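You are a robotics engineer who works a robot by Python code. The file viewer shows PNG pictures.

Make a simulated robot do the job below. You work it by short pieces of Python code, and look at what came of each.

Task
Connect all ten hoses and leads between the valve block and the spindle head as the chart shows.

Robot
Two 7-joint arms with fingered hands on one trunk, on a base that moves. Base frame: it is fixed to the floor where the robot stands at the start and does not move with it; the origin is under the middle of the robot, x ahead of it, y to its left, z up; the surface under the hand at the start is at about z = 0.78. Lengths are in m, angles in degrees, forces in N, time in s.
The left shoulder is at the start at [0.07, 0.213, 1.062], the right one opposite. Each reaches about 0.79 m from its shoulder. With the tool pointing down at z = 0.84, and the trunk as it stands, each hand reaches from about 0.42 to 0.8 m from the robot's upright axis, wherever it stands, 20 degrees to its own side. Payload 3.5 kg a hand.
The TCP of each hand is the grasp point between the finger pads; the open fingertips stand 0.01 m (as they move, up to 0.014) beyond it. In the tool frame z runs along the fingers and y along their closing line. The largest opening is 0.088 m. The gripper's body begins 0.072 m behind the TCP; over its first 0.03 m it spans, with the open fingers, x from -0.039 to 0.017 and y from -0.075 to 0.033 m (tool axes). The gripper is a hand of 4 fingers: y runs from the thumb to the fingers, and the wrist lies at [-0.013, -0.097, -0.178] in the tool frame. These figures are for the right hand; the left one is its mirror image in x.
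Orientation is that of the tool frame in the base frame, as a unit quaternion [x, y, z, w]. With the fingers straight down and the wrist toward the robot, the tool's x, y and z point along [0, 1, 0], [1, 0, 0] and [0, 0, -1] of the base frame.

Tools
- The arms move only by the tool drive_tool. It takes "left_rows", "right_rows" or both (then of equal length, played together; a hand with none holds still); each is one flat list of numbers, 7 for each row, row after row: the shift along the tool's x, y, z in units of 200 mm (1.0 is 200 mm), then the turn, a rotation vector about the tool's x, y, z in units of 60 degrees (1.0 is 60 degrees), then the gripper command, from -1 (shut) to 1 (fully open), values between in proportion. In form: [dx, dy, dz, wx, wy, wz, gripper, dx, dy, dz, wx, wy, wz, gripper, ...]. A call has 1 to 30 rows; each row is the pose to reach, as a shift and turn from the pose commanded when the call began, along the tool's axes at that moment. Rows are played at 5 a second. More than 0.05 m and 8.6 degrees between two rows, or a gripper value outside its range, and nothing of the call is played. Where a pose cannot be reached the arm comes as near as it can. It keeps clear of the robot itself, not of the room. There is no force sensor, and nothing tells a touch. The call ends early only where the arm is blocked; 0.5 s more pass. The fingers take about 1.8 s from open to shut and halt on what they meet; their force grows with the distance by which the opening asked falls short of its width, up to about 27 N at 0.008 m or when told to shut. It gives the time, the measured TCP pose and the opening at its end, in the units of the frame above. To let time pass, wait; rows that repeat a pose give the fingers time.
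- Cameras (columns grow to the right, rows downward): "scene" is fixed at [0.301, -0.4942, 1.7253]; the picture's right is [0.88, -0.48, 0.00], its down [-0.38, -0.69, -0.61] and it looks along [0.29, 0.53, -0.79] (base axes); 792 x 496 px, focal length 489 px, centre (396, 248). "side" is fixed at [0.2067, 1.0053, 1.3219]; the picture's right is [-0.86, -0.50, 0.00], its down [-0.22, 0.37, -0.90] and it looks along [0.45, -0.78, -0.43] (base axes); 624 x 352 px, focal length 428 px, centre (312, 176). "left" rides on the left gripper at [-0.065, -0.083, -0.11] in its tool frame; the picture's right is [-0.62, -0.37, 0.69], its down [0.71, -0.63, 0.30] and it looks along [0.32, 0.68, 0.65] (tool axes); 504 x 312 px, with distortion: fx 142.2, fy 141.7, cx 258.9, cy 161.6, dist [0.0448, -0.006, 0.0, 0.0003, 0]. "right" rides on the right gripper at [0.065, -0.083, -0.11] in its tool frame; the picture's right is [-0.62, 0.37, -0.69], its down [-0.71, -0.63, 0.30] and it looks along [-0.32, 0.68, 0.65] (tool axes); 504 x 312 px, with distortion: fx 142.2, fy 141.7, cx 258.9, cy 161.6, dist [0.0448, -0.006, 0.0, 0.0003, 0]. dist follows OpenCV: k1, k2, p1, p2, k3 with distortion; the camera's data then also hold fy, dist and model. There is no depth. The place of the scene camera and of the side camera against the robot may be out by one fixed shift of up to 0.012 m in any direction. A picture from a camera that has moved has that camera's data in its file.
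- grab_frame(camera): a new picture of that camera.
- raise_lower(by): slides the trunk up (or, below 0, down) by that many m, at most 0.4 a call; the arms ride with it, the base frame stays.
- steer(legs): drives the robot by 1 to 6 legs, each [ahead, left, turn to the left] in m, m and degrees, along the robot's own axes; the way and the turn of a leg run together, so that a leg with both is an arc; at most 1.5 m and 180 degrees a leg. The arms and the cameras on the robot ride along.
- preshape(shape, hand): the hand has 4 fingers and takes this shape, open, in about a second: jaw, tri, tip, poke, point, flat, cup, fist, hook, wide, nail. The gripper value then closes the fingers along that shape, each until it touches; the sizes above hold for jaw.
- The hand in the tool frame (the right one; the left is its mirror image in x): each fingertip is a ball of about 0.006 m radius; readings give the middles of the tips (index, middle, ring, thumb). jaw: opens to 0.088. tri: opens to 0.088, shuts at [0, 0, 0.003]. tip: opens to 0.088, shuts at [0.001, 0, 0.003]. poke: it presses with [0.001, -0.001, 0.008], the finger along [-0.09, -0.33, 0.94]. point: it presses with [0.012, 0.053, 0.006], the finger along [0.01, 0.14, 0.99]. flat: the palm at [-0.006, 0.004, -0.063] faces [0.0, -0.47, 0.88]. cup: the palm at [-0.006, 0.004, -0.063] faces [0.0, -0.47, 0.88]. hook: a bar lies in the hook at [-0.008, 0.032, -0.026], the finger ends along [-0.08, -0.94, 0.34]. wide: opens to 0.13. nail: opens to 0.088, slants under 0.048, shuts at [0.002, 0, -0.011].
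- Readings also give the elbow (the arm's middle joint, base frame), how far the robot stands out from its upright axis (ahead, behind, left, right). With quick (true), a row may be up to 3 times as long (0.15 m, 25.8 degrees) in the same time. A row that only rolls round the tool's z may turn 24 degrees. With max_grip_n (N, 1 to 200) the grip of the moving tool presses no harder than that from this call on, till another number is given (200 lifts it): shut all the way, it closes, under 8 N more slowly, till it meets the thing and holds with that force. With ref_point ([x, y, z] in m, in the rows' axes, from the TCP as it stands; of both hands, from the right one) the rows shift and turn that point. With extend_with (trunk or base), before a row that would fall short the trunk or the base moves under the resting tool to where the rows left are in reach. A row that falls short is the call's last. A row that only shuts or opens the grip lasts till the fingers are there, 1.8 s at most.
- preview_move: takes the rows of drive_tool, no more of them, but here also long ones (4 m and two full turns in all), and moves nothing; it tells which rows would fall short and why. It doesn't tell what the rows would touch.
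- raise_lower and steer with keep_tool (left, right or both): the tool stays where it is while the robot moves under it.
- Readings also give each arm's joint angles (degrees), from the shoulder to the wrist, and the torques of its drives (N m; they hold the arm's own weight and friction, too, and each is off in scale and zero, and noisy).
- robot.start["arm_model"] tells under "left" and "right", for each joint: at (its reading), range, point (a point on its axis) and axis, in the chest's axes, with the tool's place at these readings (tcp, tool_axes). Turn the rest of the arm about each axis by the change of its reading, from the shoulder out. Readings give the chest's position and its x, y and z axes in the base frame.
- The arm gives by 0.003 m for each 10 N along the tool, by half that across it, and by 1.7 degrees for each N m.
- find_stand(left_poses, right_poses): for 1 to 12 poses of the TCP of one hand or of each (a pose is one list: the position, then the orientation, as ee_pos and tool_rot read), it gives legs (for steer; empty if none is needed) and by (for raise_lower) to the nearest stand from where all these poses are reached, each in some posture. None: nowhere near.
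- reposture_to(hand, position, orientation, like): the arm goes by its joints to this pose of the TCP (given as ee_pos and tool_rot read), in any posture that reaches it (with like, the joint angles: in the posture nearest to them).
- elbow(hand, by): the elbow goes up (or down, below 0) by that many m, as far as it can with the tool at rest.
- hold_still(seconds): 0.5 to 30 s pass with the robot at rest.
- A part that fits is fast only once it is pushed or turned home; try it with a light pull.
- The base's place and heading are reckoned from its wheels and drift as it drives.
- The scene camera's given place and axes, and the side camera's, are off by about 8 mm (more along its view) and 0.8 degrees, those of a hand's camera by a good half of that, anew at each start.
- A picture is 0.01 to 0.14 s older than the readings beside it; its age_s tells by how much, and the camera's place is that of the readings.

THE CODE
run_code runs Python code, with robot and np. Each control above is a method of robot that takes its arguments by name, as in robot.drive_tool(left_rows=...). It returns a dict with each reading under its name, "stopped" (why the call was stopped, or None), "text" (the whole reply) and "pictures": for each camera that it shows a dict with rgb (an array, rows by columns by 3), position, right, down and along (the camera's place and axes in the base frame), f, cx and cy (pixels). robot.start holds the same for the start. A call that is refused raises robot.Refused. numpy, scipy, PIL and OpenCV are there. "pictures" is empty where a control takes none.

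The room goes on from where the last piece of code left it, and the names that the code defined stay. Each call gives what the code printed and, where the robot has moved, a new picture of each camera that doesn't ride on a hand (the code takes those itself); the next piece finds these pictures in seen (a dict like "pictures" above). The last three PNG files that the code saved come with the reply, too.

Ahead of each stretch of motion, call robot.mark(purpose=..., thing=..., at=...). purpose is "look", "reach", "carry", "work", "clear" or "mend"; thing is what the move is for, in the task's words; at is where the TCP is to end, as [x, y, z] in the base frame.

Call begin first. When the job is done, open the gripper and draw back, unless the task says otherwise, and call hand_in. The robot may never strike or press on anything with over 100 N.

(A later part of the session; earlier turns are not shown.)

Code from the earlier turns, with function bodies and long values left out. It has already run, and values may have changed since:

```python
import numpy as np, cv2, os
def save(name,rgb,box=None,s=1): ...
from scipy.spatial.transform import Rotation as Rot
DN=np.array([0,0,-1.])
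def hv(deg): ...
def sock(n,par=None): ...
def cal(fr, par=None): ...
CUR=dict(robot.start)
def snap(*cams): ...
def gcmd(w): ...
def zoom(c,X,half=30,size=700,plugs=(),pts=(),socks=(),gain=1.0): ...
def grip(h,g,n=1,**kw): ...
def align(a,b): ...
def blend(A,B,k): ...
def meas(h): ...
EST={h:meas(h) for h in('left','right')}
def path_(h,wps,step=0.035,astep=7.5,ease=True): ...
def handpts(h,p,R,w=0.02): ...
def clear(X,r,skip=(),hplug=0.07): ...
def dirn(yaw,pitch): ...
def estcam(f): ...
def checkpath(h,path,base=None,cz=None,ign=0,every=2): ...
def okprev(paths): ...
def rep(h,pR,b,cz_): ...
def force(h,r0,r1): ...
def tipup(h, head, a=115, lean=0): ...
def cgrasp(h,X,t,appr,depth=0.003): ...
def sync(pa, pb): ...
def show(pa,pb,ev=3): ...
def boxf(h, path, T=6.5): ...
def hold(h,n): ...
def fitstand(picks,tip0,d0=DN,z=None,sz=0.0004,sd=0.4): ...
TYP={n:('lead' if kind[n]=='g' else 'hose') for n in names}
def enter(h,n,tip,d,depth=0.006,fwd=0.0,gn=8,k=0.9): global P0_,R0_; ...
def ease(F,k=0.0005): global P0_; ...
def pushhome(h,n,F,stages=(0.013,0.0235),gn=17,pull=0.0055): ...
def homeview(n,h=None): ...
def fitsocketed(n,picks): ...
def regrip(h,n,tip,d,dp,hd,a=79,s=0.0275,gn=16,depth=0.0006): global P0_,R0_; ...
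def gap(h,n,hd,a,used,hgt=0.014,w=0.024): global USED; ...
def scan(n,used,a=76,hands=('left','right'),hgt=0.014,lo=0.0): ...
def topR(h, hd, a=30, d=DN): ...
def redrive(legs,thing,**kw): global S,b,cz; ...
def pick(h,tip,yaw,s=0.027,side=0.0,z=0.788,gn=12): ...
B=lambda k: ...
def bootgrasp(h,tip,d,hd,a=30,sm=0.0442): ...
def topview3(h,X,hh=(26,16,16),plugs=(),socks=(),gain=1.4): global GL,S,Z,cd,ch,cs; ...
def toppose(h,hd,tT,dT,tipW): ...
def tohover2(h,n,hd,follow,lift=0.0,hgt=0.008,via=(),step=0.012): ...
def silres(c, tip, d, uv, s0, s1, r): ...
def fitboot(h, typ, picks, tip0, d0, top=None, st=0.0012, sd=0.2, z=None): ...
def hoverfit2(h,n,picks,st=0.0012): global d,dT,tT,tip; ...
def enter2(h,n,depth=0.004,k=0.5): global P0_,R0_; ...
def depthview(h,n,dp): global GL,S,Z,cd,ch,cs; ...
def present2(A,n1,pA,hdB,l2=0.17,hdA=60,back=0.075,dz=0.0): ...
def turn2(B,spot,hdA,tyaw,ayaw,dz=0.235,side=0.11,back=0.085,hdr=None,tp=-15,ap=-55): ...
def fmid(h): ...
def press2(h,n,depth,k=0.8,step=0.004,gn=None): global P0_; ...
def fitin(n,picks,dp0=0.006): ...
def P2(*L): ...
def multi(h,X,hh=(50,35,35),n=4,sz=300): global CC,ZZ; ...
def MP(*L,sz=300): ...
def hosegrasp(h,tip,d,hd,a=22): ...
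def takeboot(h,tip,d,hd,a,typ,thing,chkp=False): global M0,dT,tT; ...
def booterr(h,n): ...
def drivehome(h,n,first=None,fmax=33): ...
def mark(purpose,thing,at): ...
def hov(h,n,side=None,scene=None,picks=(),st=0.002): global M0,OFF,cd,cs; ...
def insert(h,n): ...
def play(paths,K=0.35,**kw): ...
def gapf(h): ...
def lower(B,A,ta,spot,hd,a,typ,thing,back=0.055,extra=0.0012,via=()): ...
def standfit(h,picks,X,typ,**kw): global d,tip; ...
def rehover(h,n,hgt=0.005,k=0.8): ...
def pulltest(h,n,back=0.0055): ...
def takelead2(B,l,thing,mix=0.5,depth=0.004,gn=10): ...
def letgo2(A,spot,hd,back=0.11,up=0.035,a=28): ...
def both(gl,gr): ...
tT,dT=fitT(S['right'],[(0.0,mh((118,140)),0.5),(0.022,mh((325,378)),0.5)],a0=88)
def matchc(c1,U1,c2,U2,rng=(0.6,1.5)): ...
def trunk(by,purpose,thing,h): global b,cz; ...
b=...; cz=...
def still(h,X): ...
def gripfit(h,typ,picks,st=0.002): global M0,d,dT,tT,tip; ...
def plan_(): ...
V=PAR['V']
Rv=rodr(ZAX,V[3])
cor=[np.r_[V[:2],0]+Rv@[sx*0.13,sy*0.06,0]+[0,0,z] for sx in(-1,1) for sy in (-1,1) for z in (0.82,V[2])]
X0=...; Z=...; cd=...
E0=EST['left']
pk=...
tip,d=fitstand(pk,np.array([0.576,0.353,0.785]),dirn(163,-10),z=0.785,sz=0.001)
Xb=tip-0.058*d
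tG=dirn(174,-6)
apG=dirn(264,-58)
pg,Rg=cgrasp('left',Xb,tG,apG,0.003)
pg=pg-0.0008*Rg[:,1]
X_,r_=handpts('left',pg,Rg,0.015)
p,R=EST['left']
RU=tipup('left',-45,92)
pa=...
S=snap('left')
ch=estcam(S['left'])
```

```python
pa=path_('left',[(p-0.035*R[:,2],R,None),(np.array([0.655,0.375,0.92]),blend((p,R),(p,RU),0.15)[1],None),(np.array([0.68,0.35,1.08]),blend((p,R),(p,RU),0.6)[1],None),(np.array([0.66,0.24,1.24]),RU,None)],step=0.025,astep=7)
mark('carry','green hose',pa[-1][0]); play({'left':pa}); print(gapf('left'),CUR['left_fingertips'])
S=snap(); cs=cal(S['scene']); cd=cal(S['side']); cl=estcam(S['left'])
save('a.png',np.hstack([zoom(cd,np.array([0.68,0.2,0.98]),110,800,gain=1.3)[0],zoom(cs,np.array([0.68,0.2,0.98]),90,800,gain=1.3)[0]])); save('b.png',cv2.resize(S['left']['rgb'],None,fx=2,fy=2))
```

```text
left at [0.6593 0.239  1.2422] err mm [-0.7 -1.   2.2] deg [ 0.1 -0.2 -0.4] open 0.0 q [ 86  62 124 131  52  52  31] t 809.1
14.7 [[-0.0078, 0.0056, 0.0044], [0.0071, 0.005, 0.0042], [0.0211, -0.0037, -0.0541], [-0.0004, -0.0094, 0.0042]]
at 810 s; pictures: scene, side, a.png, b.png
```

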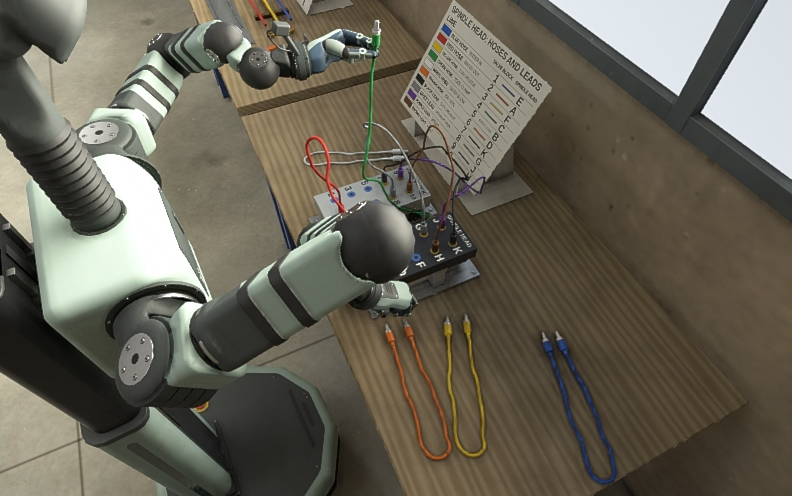

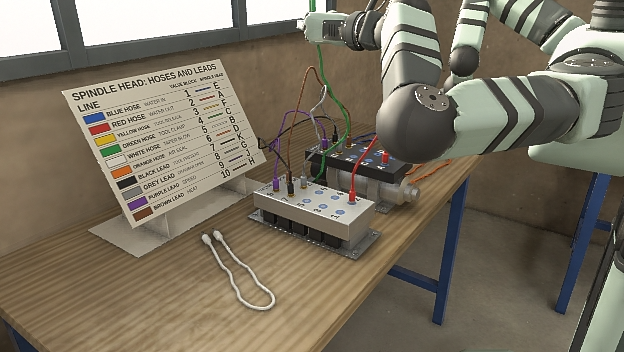

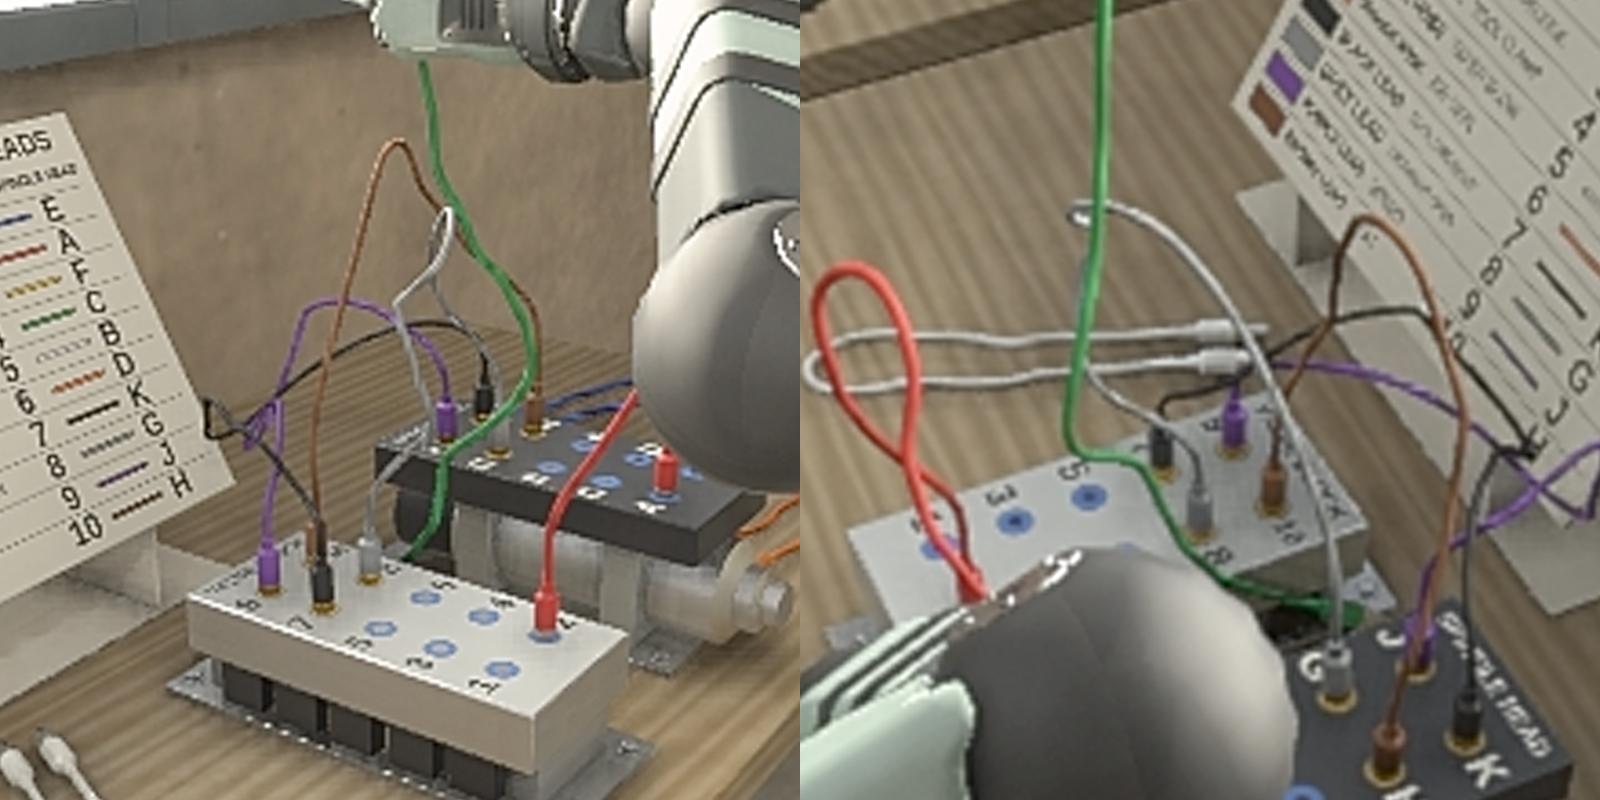

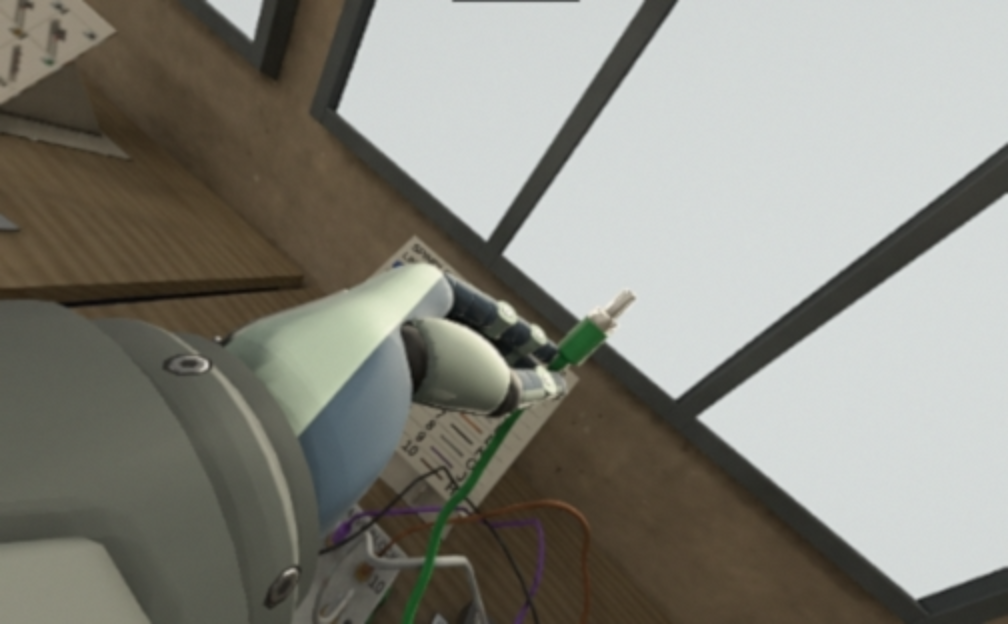

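```python
spot=np.mean([sock(k) for k in 'CDEF'],0)
RU2=tipup('left',-72,92)
pl=path_('left',[(np.array([0.63,0.175,1.29]),tipup('left',-52,92),None),(np.array([0.612,0.15,1.38]),tipup('left',-60,92),None),(np.array([0.61,0.125,1.47]),tipup('left',-66,92),None),(np.array([0.61,0.045,1.485]),RU2,None)],step=0.016,astep=6,ease=False); pl=boxf('left',pl)
pw,Rw=bootgrasp('right',spot,DN,88,22,0.0492); pw=pw-0.125*hv(88)+[0,0,0.04]; p,R=EST['right']
pr=path_('right',[(np.array([0.56,-0.085,0.95]),blend((p,R),(p,Rw),0.45)[1],None),(pw,Rw,gcmd(0.028))],step=0.025)
P={'left':pl,'right':hold('right',len(pl)-len(pr))+pr}; checkpath('left',pl); w=checkpath('right',pr); show(P['left'],P['right'],6)
if w>0.005 and okprev(P):
    mark('carry','green hose',pl[-1][0]); play(P); print(gapf('left')); Xh=spot+[0,0,0.09]; multi('right',Xh,hh=(70,45,45))
```

```text
left rows 29 min margin 12 ikerr 0.000 closest 0.224 ('mid', 'chart', 0)
right rows 7 min margin 8 ikerr 0.000 closest 0.051 ('idx', 'spindle', 0)
0 [0.659 0.238 1.241] [ 0.525 -0.07   0.896] d 0.482 L m12 e0.000 R m8 e0.000 gap 0.266 wrist/j5
6 [0.638 0.193 1.274] [ 0.525 -0.07   0.896] d 0.474 L m12 e0.000 R m8 e0.000 gap 0.246 wrist/j5
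12 [0.616 0.156 1.354] [ 0.525 -0.07   0.896] d 0.519 L m19 e0.000 R m8 e0.000 gap 0.268 flange/j5
18 [0.61  0.133 1.443] [ 0.525 -0.07   0.896] d 0.590 L m29 e0.000 R m8 e0.000 gap 0.289 th1/elbow
24 [0.61  0.067 1.483] [ 0.551 -0.084  0.939] d 0.568 L m28 e0.000 R m9 e0.000 gap 0.310 th1/fa2
28 [0.61  0.045 1.485] [ 0.607 -0.083  0.991] d 0.510 L m28 e0.000 R m20 e0.000 gap 0.313 th1/fa2
left at [0.6081 0.0426 1.4853] err mm [-1.9 -2.4  0.3] deg [-0.1 -0.   0. ] open 0.0 q [129  28 117  91  61  17  35] t 817.1
right at [ 0.6066 -0.0859  0.9905] err mm [ 0.1 -3.  -0.7] deg [ 0.   0.1 -0.5] open 0.0261 q [132  50  46 124  38  14 -13] t 817.1
14.7
at 820 s; pictures: scene, side, a.png
```

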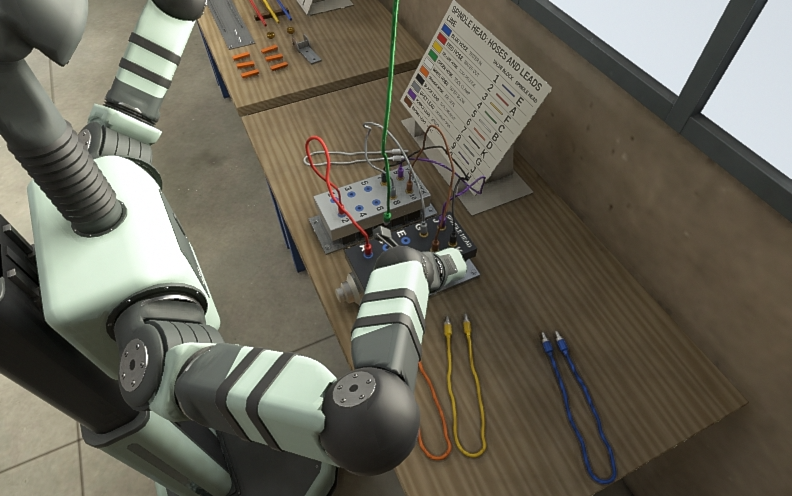

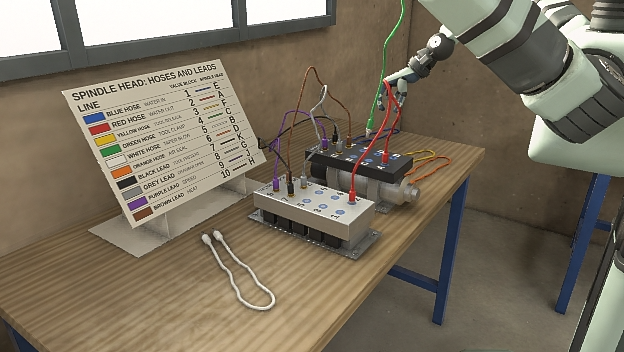

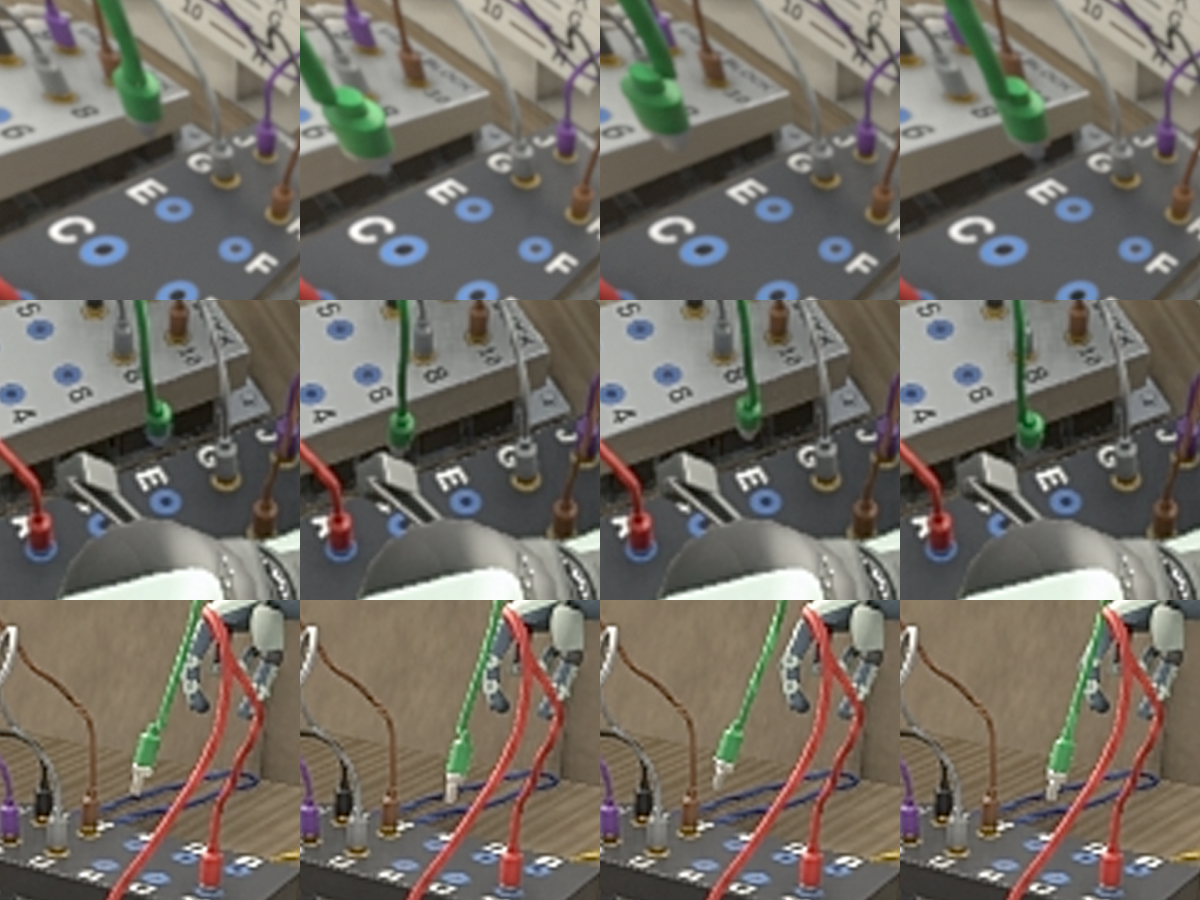

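```python
Xh=np.array([0.605,0.07,0.985]); multi('right',Xh,hh=(50,30,30))
```

```text
at 826 s; pictures: a.png
```

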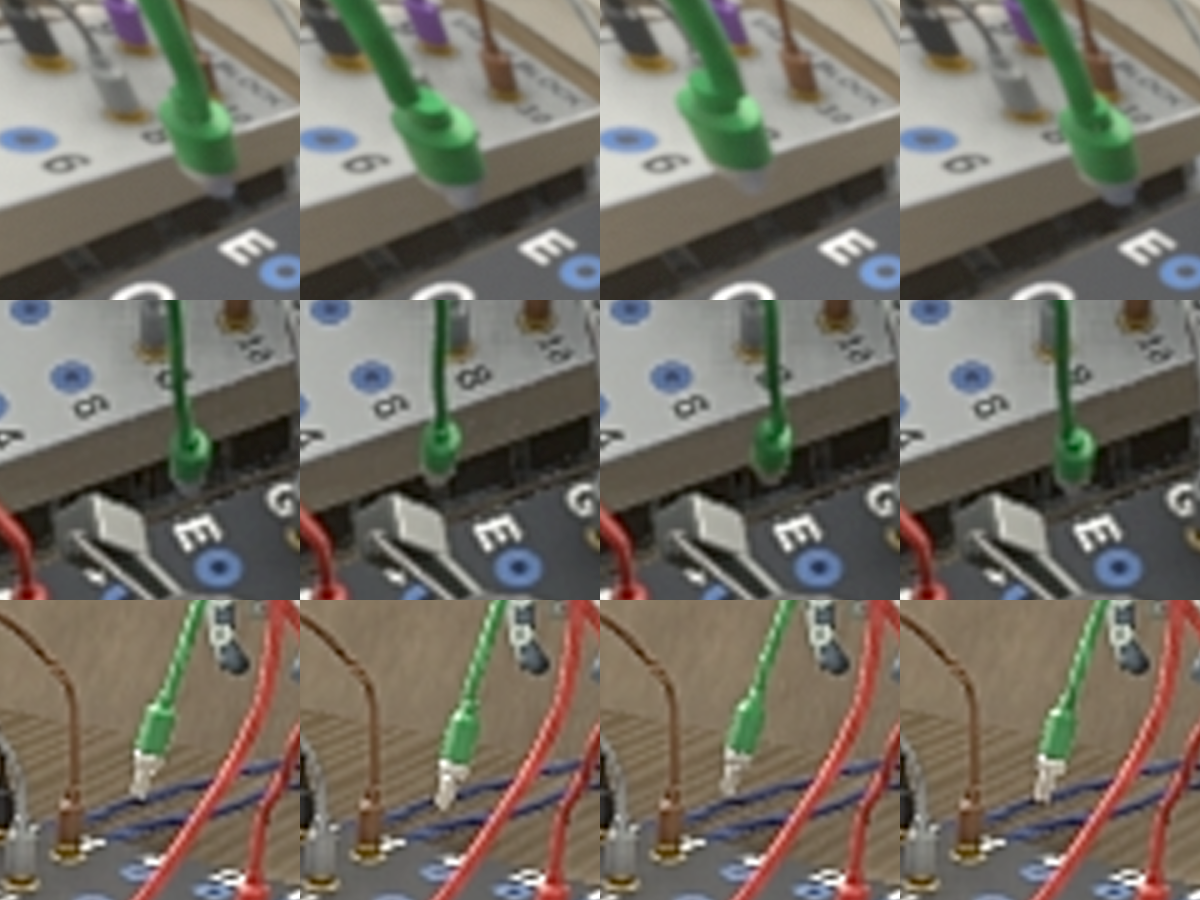

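```python
ta,da=fitstand(MP((0,0,190,197,2),(0,0.043,162,113,2),(1,0,165,484,1),(1,0.043,166,440,1),(2,0,137,800,0.7),(2,0.043,162,712,0.7)),Xh-[0,0,0.02]); print(EST['left'][0]-ta)
```

```text
res [ 0.   0.   0.2 -0.2  1.  -0.3  0.  -0.1 -0.4  0.  -0.9 -0.8  0.2] sd mm [1.1 1.4 1. ] deg [2.  2.5] tip [0.611  0.0719 0.9605] d [ 0.111  0.241 -0.964] lean 15
[-0.0017 -0.0278  0.5246]
at 826 s; pictures: none, as the robot has not moved
```

```python
spot=np.mean([sock(k) for k in 'CDEF'],0)+[0,0.002,0]
lower('left','right',ta,spot,90,22,'hose','green hose plug for socket C',back=0.075)
```

```text
right rows 5 min margin 21 ikerr 0.000 closest 0.040 ('idx1', 'H', 4)
L m33 e0.000 R m26 e0.000 gap 0.207 th1/fa1
left at [0.6083 0.0189 1.4192] err mm [-1.   1.4 -0.7] deg [-0.1 -0.   0. ] open 0.0 q [122  28 115 103  59  27  41] t 831.5
right at [ 0.6106 -0.0312  0.9646] err mm [-0.3 -0.3 -1.5] deg [ 0.1  0.4 -0.1] open 0.0261 q [125  40  48 121  34  18  -8] t 831.5
loc right ['4', '5', '6', 'B', 'C', 'D', 'E', 'F'] shift mm [ 0.2  0.1 -0.6] deg [-0.1   0.04 -0.12] rms px 0.09
at 831 s; pictures: scene, side, a.png
```

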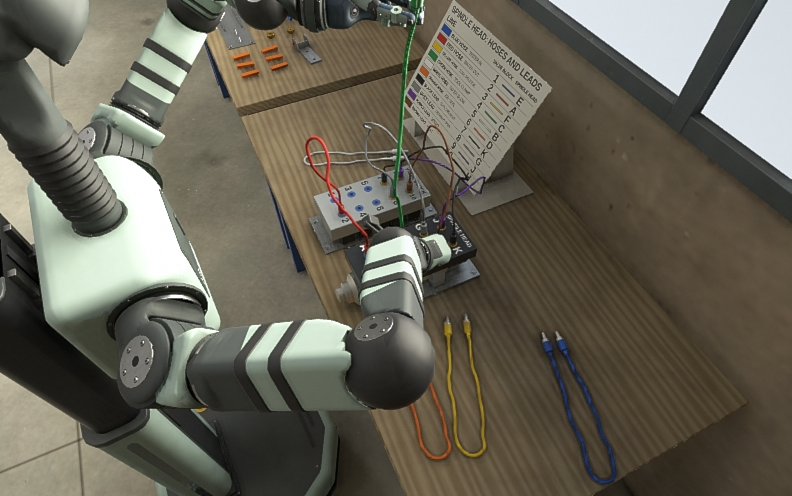

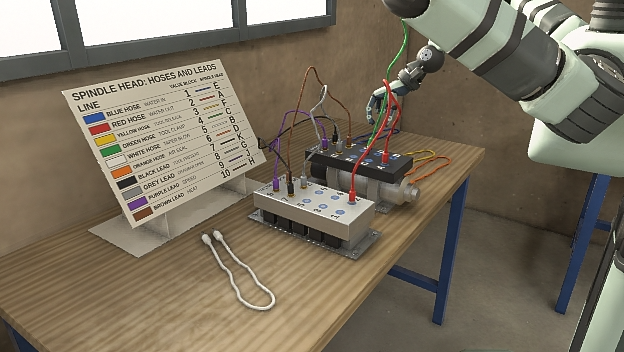

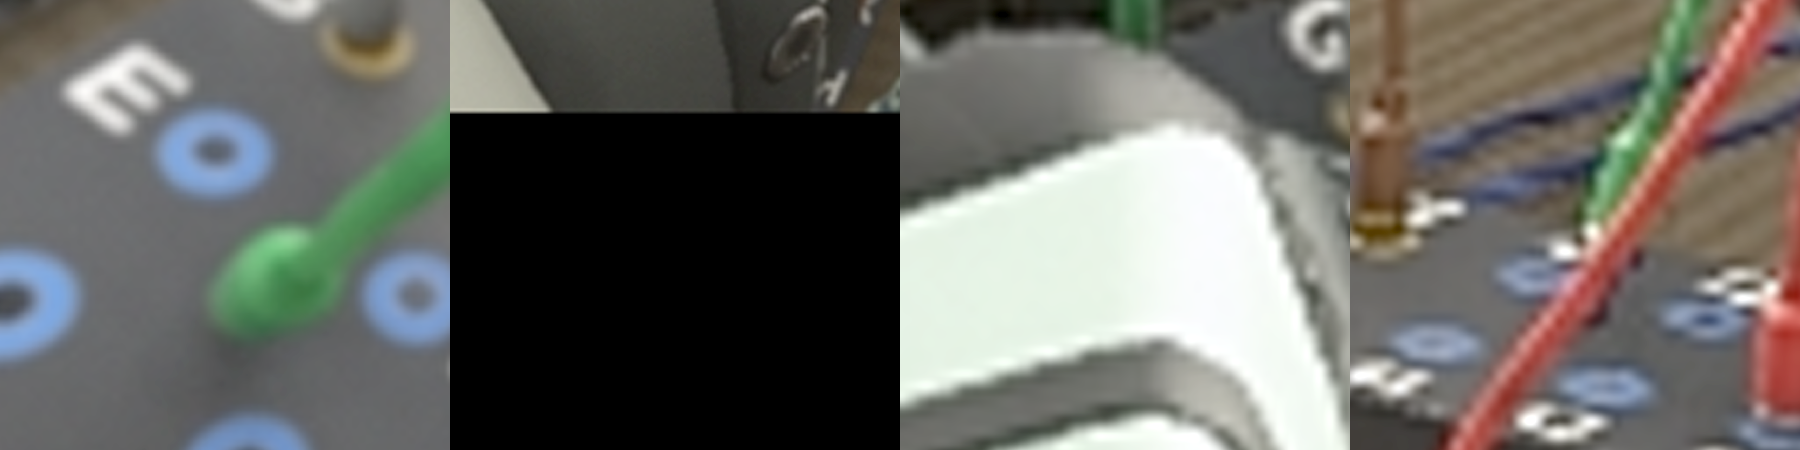

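```python
standfit('right',[(0,0.043,289,275,0.5),(0,0.022,256,297,0.6),(0,0.053,312,258,1.0),(3,0.043,1630,146,0.7),(3,0.022,1604,222,0.7),(3,0.075,1668,55,1.5)],spot,'hose',z=spot[2]+0.001,sz=0.001); print(still('right',tip-0.03*d))
```

```text
res [-0.4  0.4 -0.7  0.1 -0.6 -0.4  0.3  1.4  0.4  1.3  1.9  0.8 -2.4] sd mm [1.3 1.3 0.8] deg [1.9 2.1] tip [0.6081 0.0415 0.8971] d [ 0.111  0.327 -0.939] lean 20
0.9982576534951384
at 831 s; pictures: b.png
```

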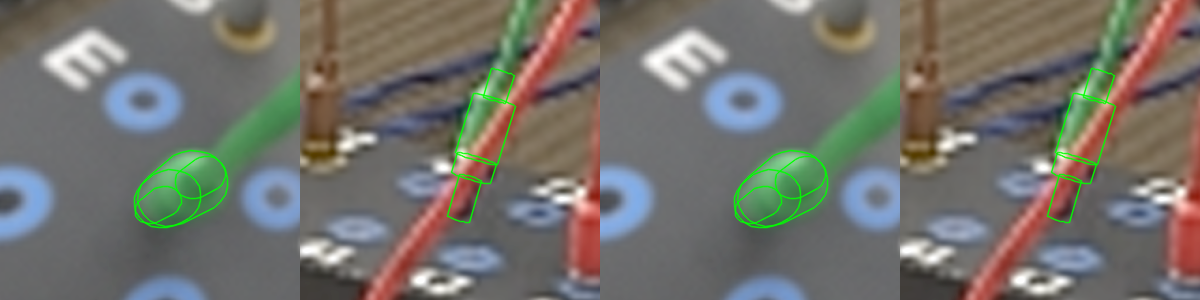

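```python
for a_ in (22,26,30):
    pg,Rg=bootgrasp('right',tip,d,90,a_,0.0492); X_,r_=handpts('right',pg,Rg,0.022); print(a_,rep('right',(pg,Rg),b,cz),[('%.3f'%c[0],)+c[1:] for c in clear(X_,r_)[:4]])
pg,Rg=bootgrasp('right',tip,d,90,22,0.0492); X_,r_=handpts('right',pg,Rg,0.022)
if clear(X_,r_)[0][0]>0.002:
    takeboot('right',tip,d,90,22,'hose','green hose plug for socket C'); print(gapf('right'))
```

```text
22 m20 0.029 idx2/H [('0.029', 'idx2', 'H'), ('0.030', 'idx1', 'H'), ('0.039', 'mid', 'spindle'), ('0.040', 'th', 'spindle')]
26 m21 0.029 idx2/H [('0.029', 'idx2', 'H'), ('0.030', 'idx1', 'H'), ('0.040', 'mid', 'spindle'), ('0.041', 'th', 'spindle')]
30 m22 0.029 idx2/H [('0.028', 'idx2', 'H'), ('0.030', 'idx1', 'H'), ('0.040', 'mid', 'spindle'), ('0.041', 'th', 'spindle')]
right at [0.6024 0.0208 0.9475] err mm [ 0.3 -1.8 -0.5] deg [ 0.  -0.1  0. ] open 0.0184 q [108  47  50 124   6  31 -24] t 833.3
right open 0.0039 tips [[0.0077, 0.008, 0.0028], [0.0, -0.0067, 0.0021]] t 834.9
[[0.0077, 0.008, 0.0028], [-0.0079, 0.0072, 0.0017], [-0.021, -0.0056, -0.0494], [0.0, -0.0067, 0.0021]]
loc right ['3', '4', '5', '6', 'C', 'D', 'E'] shift mm [ 1.  -0.7 -0.1] deg [-0.02 -0.04 -0.11] rms px 0.06
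14.3
at 835 s; pictures: scene, side, a.png
```

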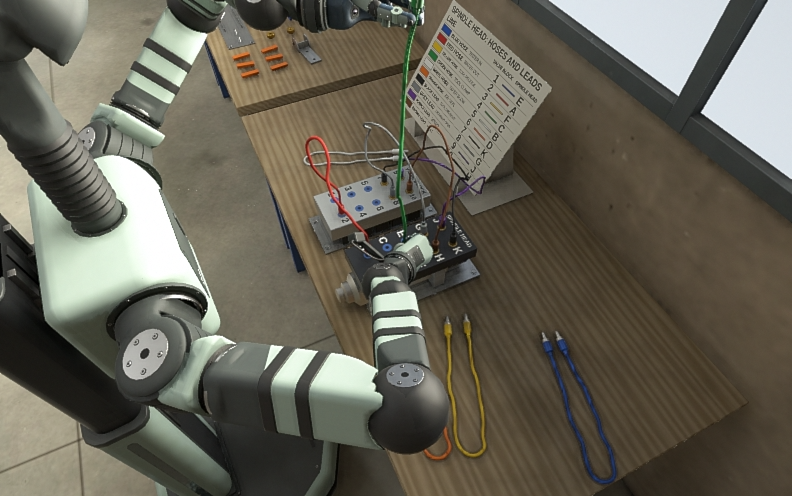

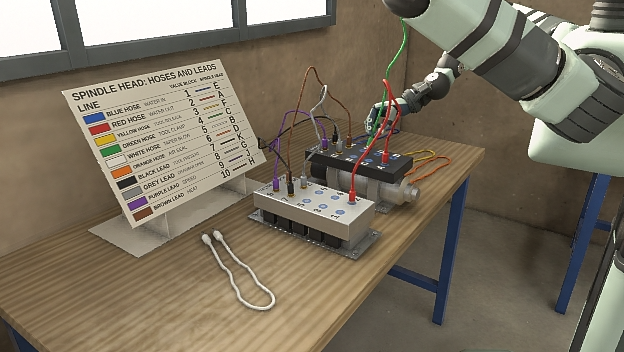

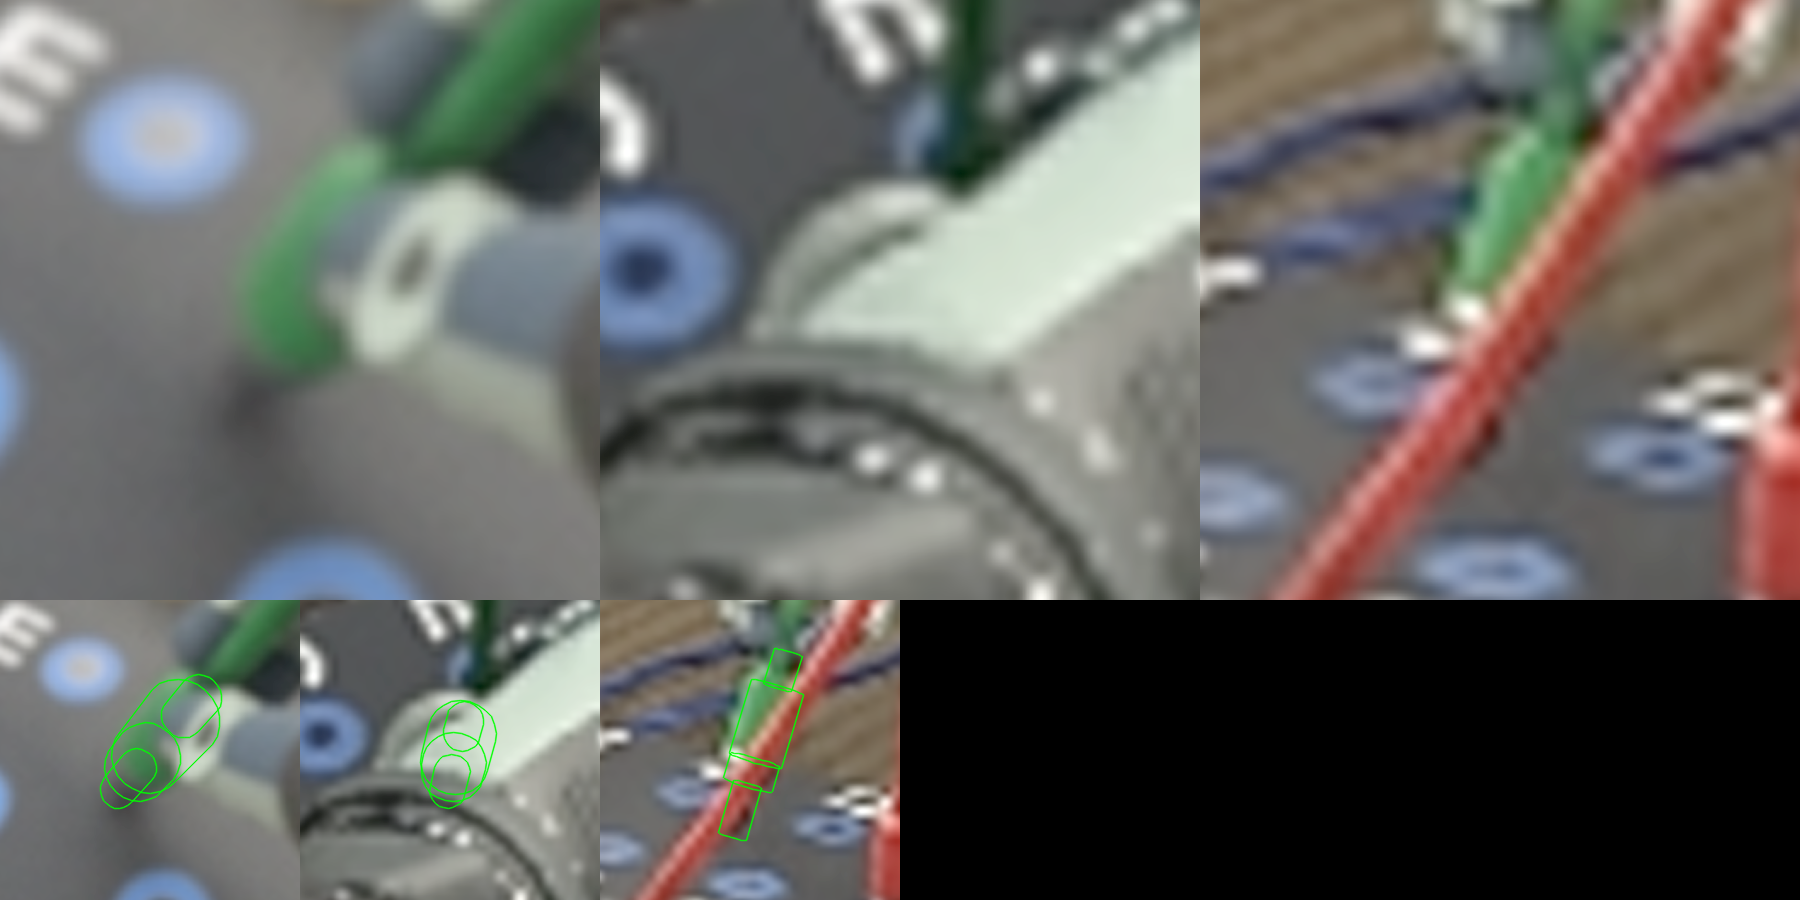

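```python
gripfit('right','hose',[(0,'s',262,235,0.5),(0,'s',316,166,0.5),(0,0.022,308,301,0.6),(2,0.022,1494,300,0.6),(2,0.043,1546,146,0.6),(2,'s',1474,205,0.5)])
tohover2('right','C',91,np.array([-0.015,0.035,-0.028]),lift=0.008)
```

```text
res [ 0.4  0.1  0.6  0.   0.1  0.   0.1 -0.8  1.1  0.4  0.1  1.1  0.3] sd mm [1.8 1.2 0.9] deg [3.2 2.2] d [ 0.083  0.334 -0.939]
tipT [-18.3  -0.1  49.7] [-0.37 -0.03  0.93]
right at [0.5894 0.0679 0.9576] err mm [ 0.  -0.5  0.2] deg [-0.2  0.1 -0.1] open 0.0 q [121  20  56 121  41  26  10] t 837.8
left at [0.5942 0.053  1.3921] err mm [0.2 0.  0.5] deg [-0.1  0.1  0.1] open 0.0 q [118  36 117 114  60  27  44] t 837.8
loc right ['3', '4', '5', '6', 'B', 'C', 'D'] shift mm [ 0.3  0.5 -0.3] deg [-0.03  0.01 -0.01] rms px 0.07
[[0.008, 0.0085, 0.0037], [-0.0084, 0.0058, 0.0029], [-0.0208, -0.0058, -0.0476], [-0.0002, -0.0063, 0.0032]]
at 838 s; pictures: scene, side, a.png
```

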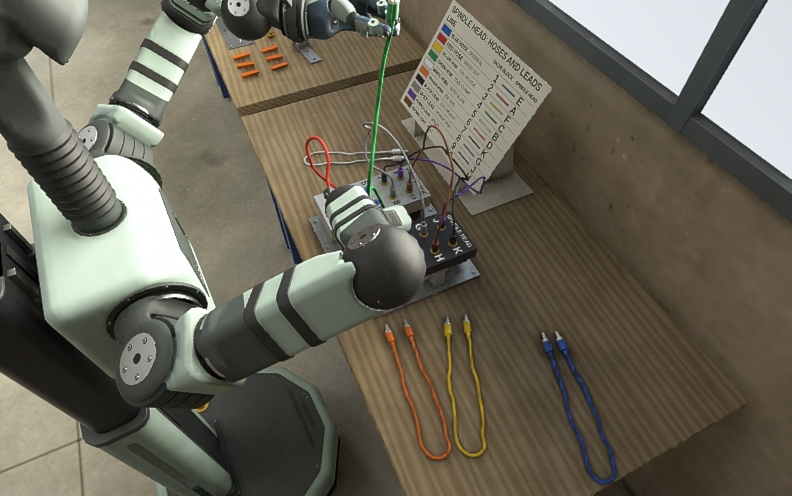

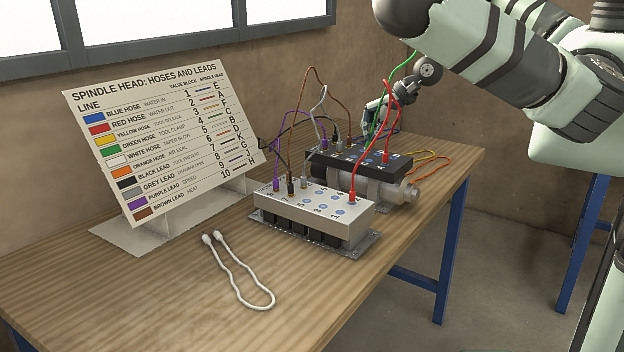

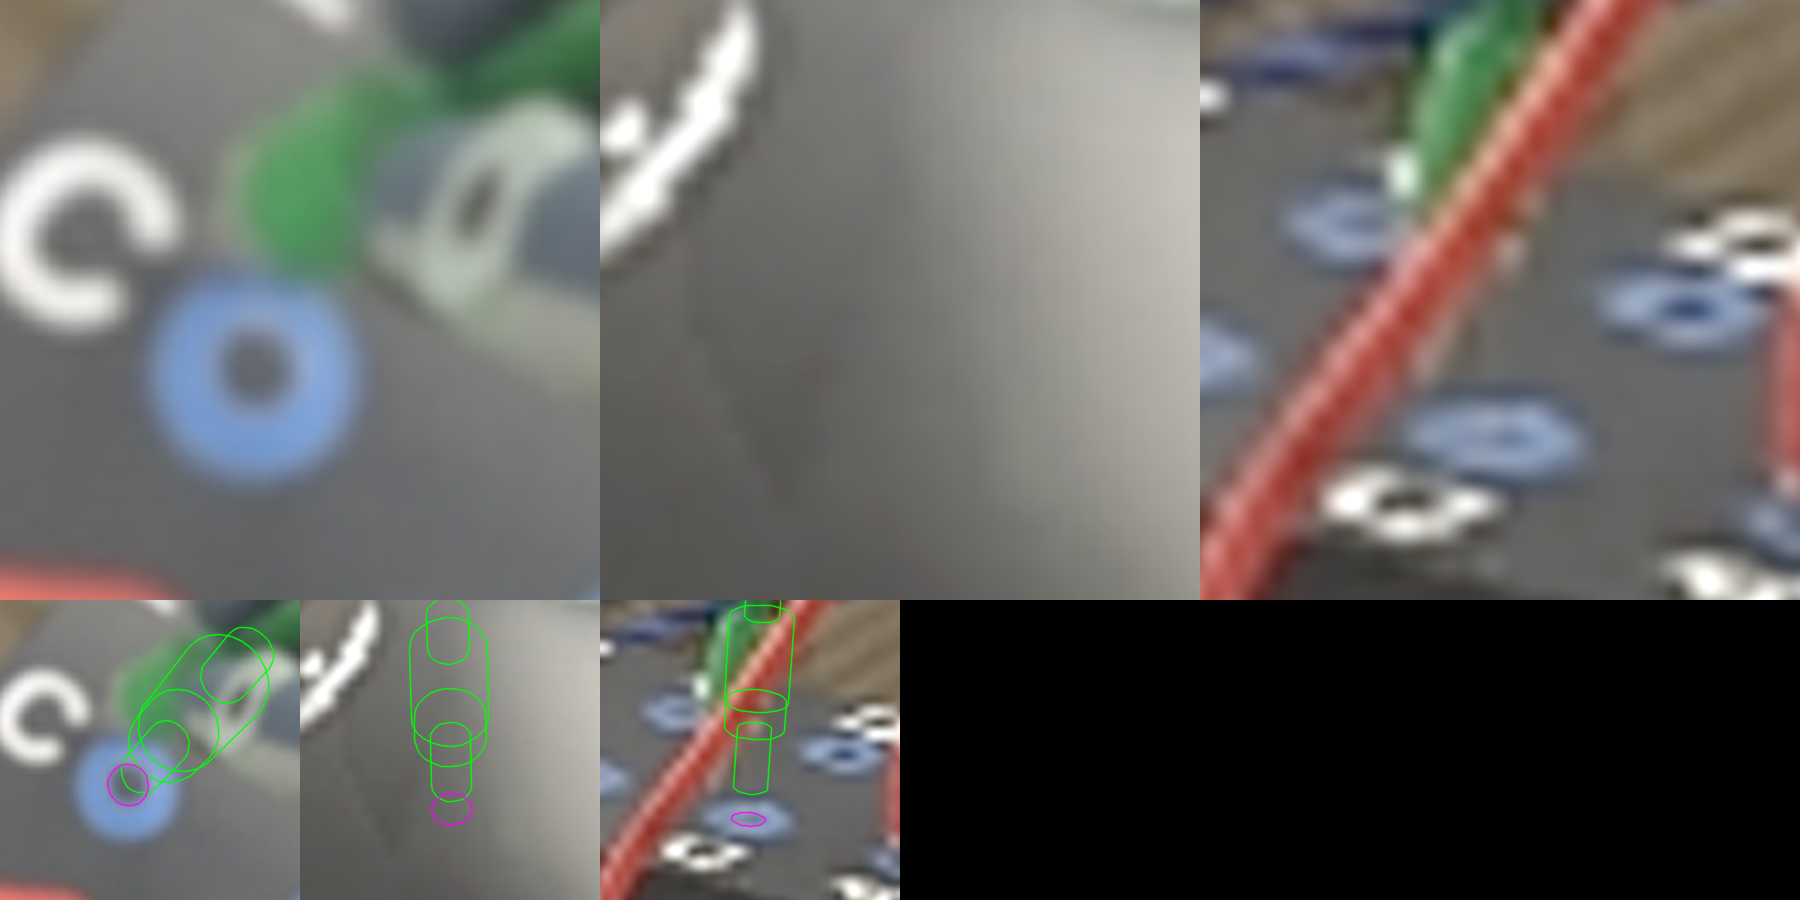

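```python
hov('right','C',side=(1497,437),picks=[(0,'s',283,120,0.5),(0,'s',340,80,0.6),(0,0.022,308,204,0.6),(0,0.015,278,222,0.8),(2,'s',1412,125,0.5),(2,'s',1430,60,0.5),(2,0,1408,366,1.0),(2,0.043,1492,40,1.0)])
```

```text
res [ 0.4  0.3 -0.6  0.  -0.4 -0.2  0.8 -0.6  0.3 -0.3  1.1  0.5  1.6  1.6  0.6  0.2] sd mm [1.5 1.2 1.3] deg [3.  2.2] d [ 0.047  0.168 -0.985]
offset mm [3.5 9.4 7.5] tipT [-9.8  3.4 53.5] dT [-0.21  0.02  0.98]
at 838 s; pictures: a.png, c.png
```

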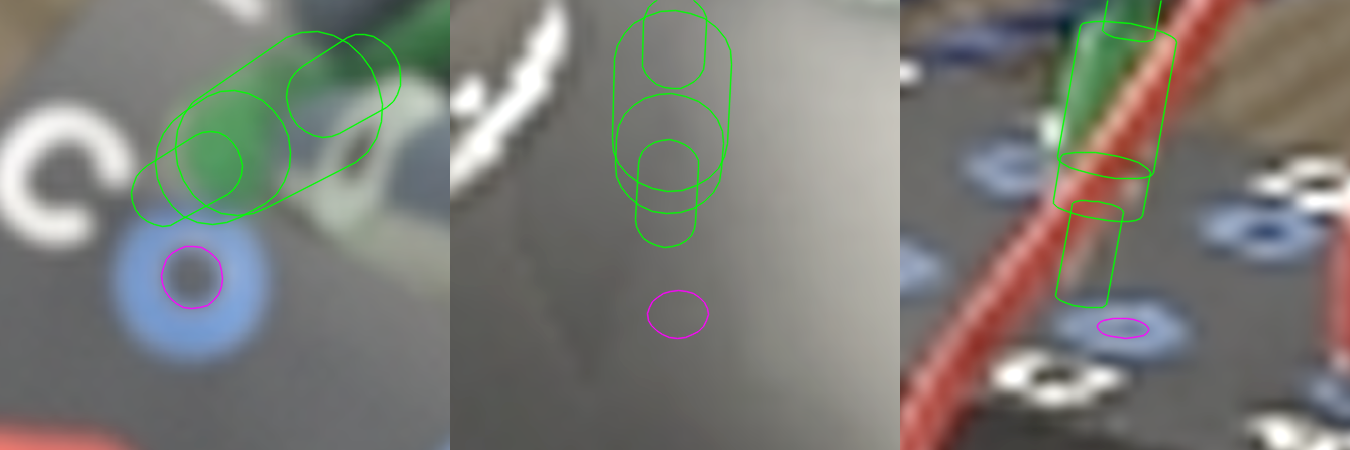

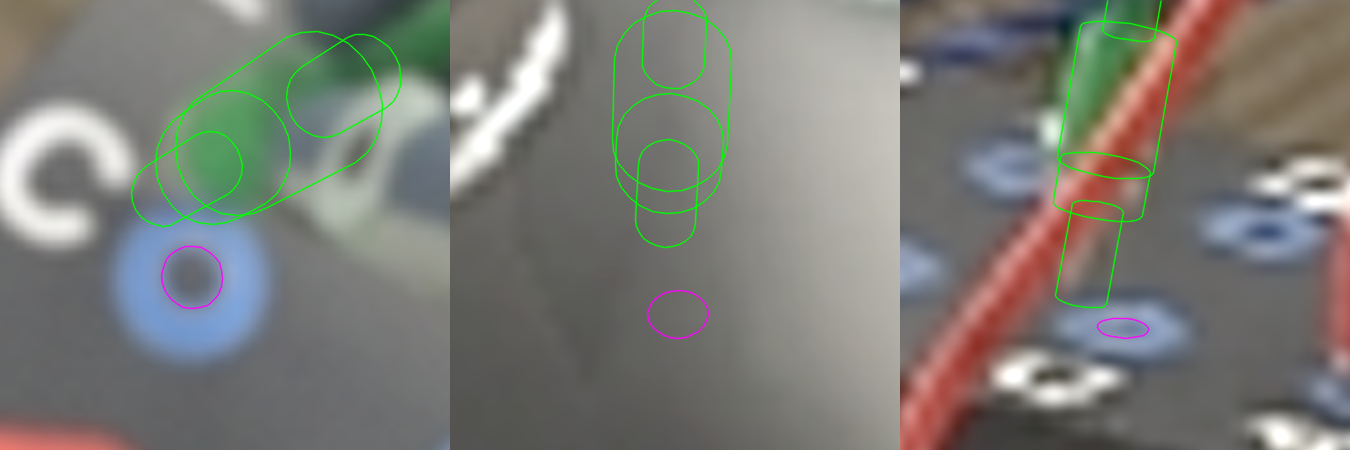

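```python
def rehover2(h,n,fol,hgt=0.006,k=0.6):
    o='left' if h=='right' else 'right'
    p,R=EST[h]; R2=Rot.from_rotvec(k*Rot.from_matrix(align(R@dT,DN)).as_rotvec()).as_matrix()@R; p2=sock(n)+[0,0,hgt]-R2@tT
    P={h:path_(h,[(p2,R2,None)],step=0.005,astep=3),o:path_(o,[(EST[o][0]+fol,None,None)],step=0.012)}; P['left'],P['right']=sync(P['left'],P['right'])
    mark('carry','plug to socket '+n,p2)
    if okprev(P): play(P)
    p,R=EST[h]; topview3(h,sock(n)+[0,0,0.016],hh=(22,14,14),plugs=[(p+R@tT,R@dT,TYP[n])],socks=[n]); print(CUR[h+'_fingertips'])
rehover2('right','C',np.array([0.02,0.05,0.002]),hgt=0.006,k=0.6)
```

```text
right at [0.5864 0.0645 0.9568] err mm [-1.3 -0.   0.2] deg [ 0.3  0.  -0. ] open 0.0 q [122  17  57 119  47  22  11] t 840.1
left at [0.6139 0.1036 1.3934] err mm [-0.1  0.7 -0.3] deg [-0.  0. -0.] open 0.0 q [116  44 118 112  55  21  35] t 840.1
loc right ['3', '4', '5', '6', 'B', 'C', 'D'] shift mm [0.5 0.2 0.2] deg [ 0.02 -0.02 -0.05] rms px 0.1
[[0.0078, 0.0069, 0.0038], [-0.0084, 0.0058, 0.0029], [-0.0208, -0.0058, -0.0476], [-0.0013, -0.0069, 0.0035]]
at 840 s; pictures: scene, side, a.png
```

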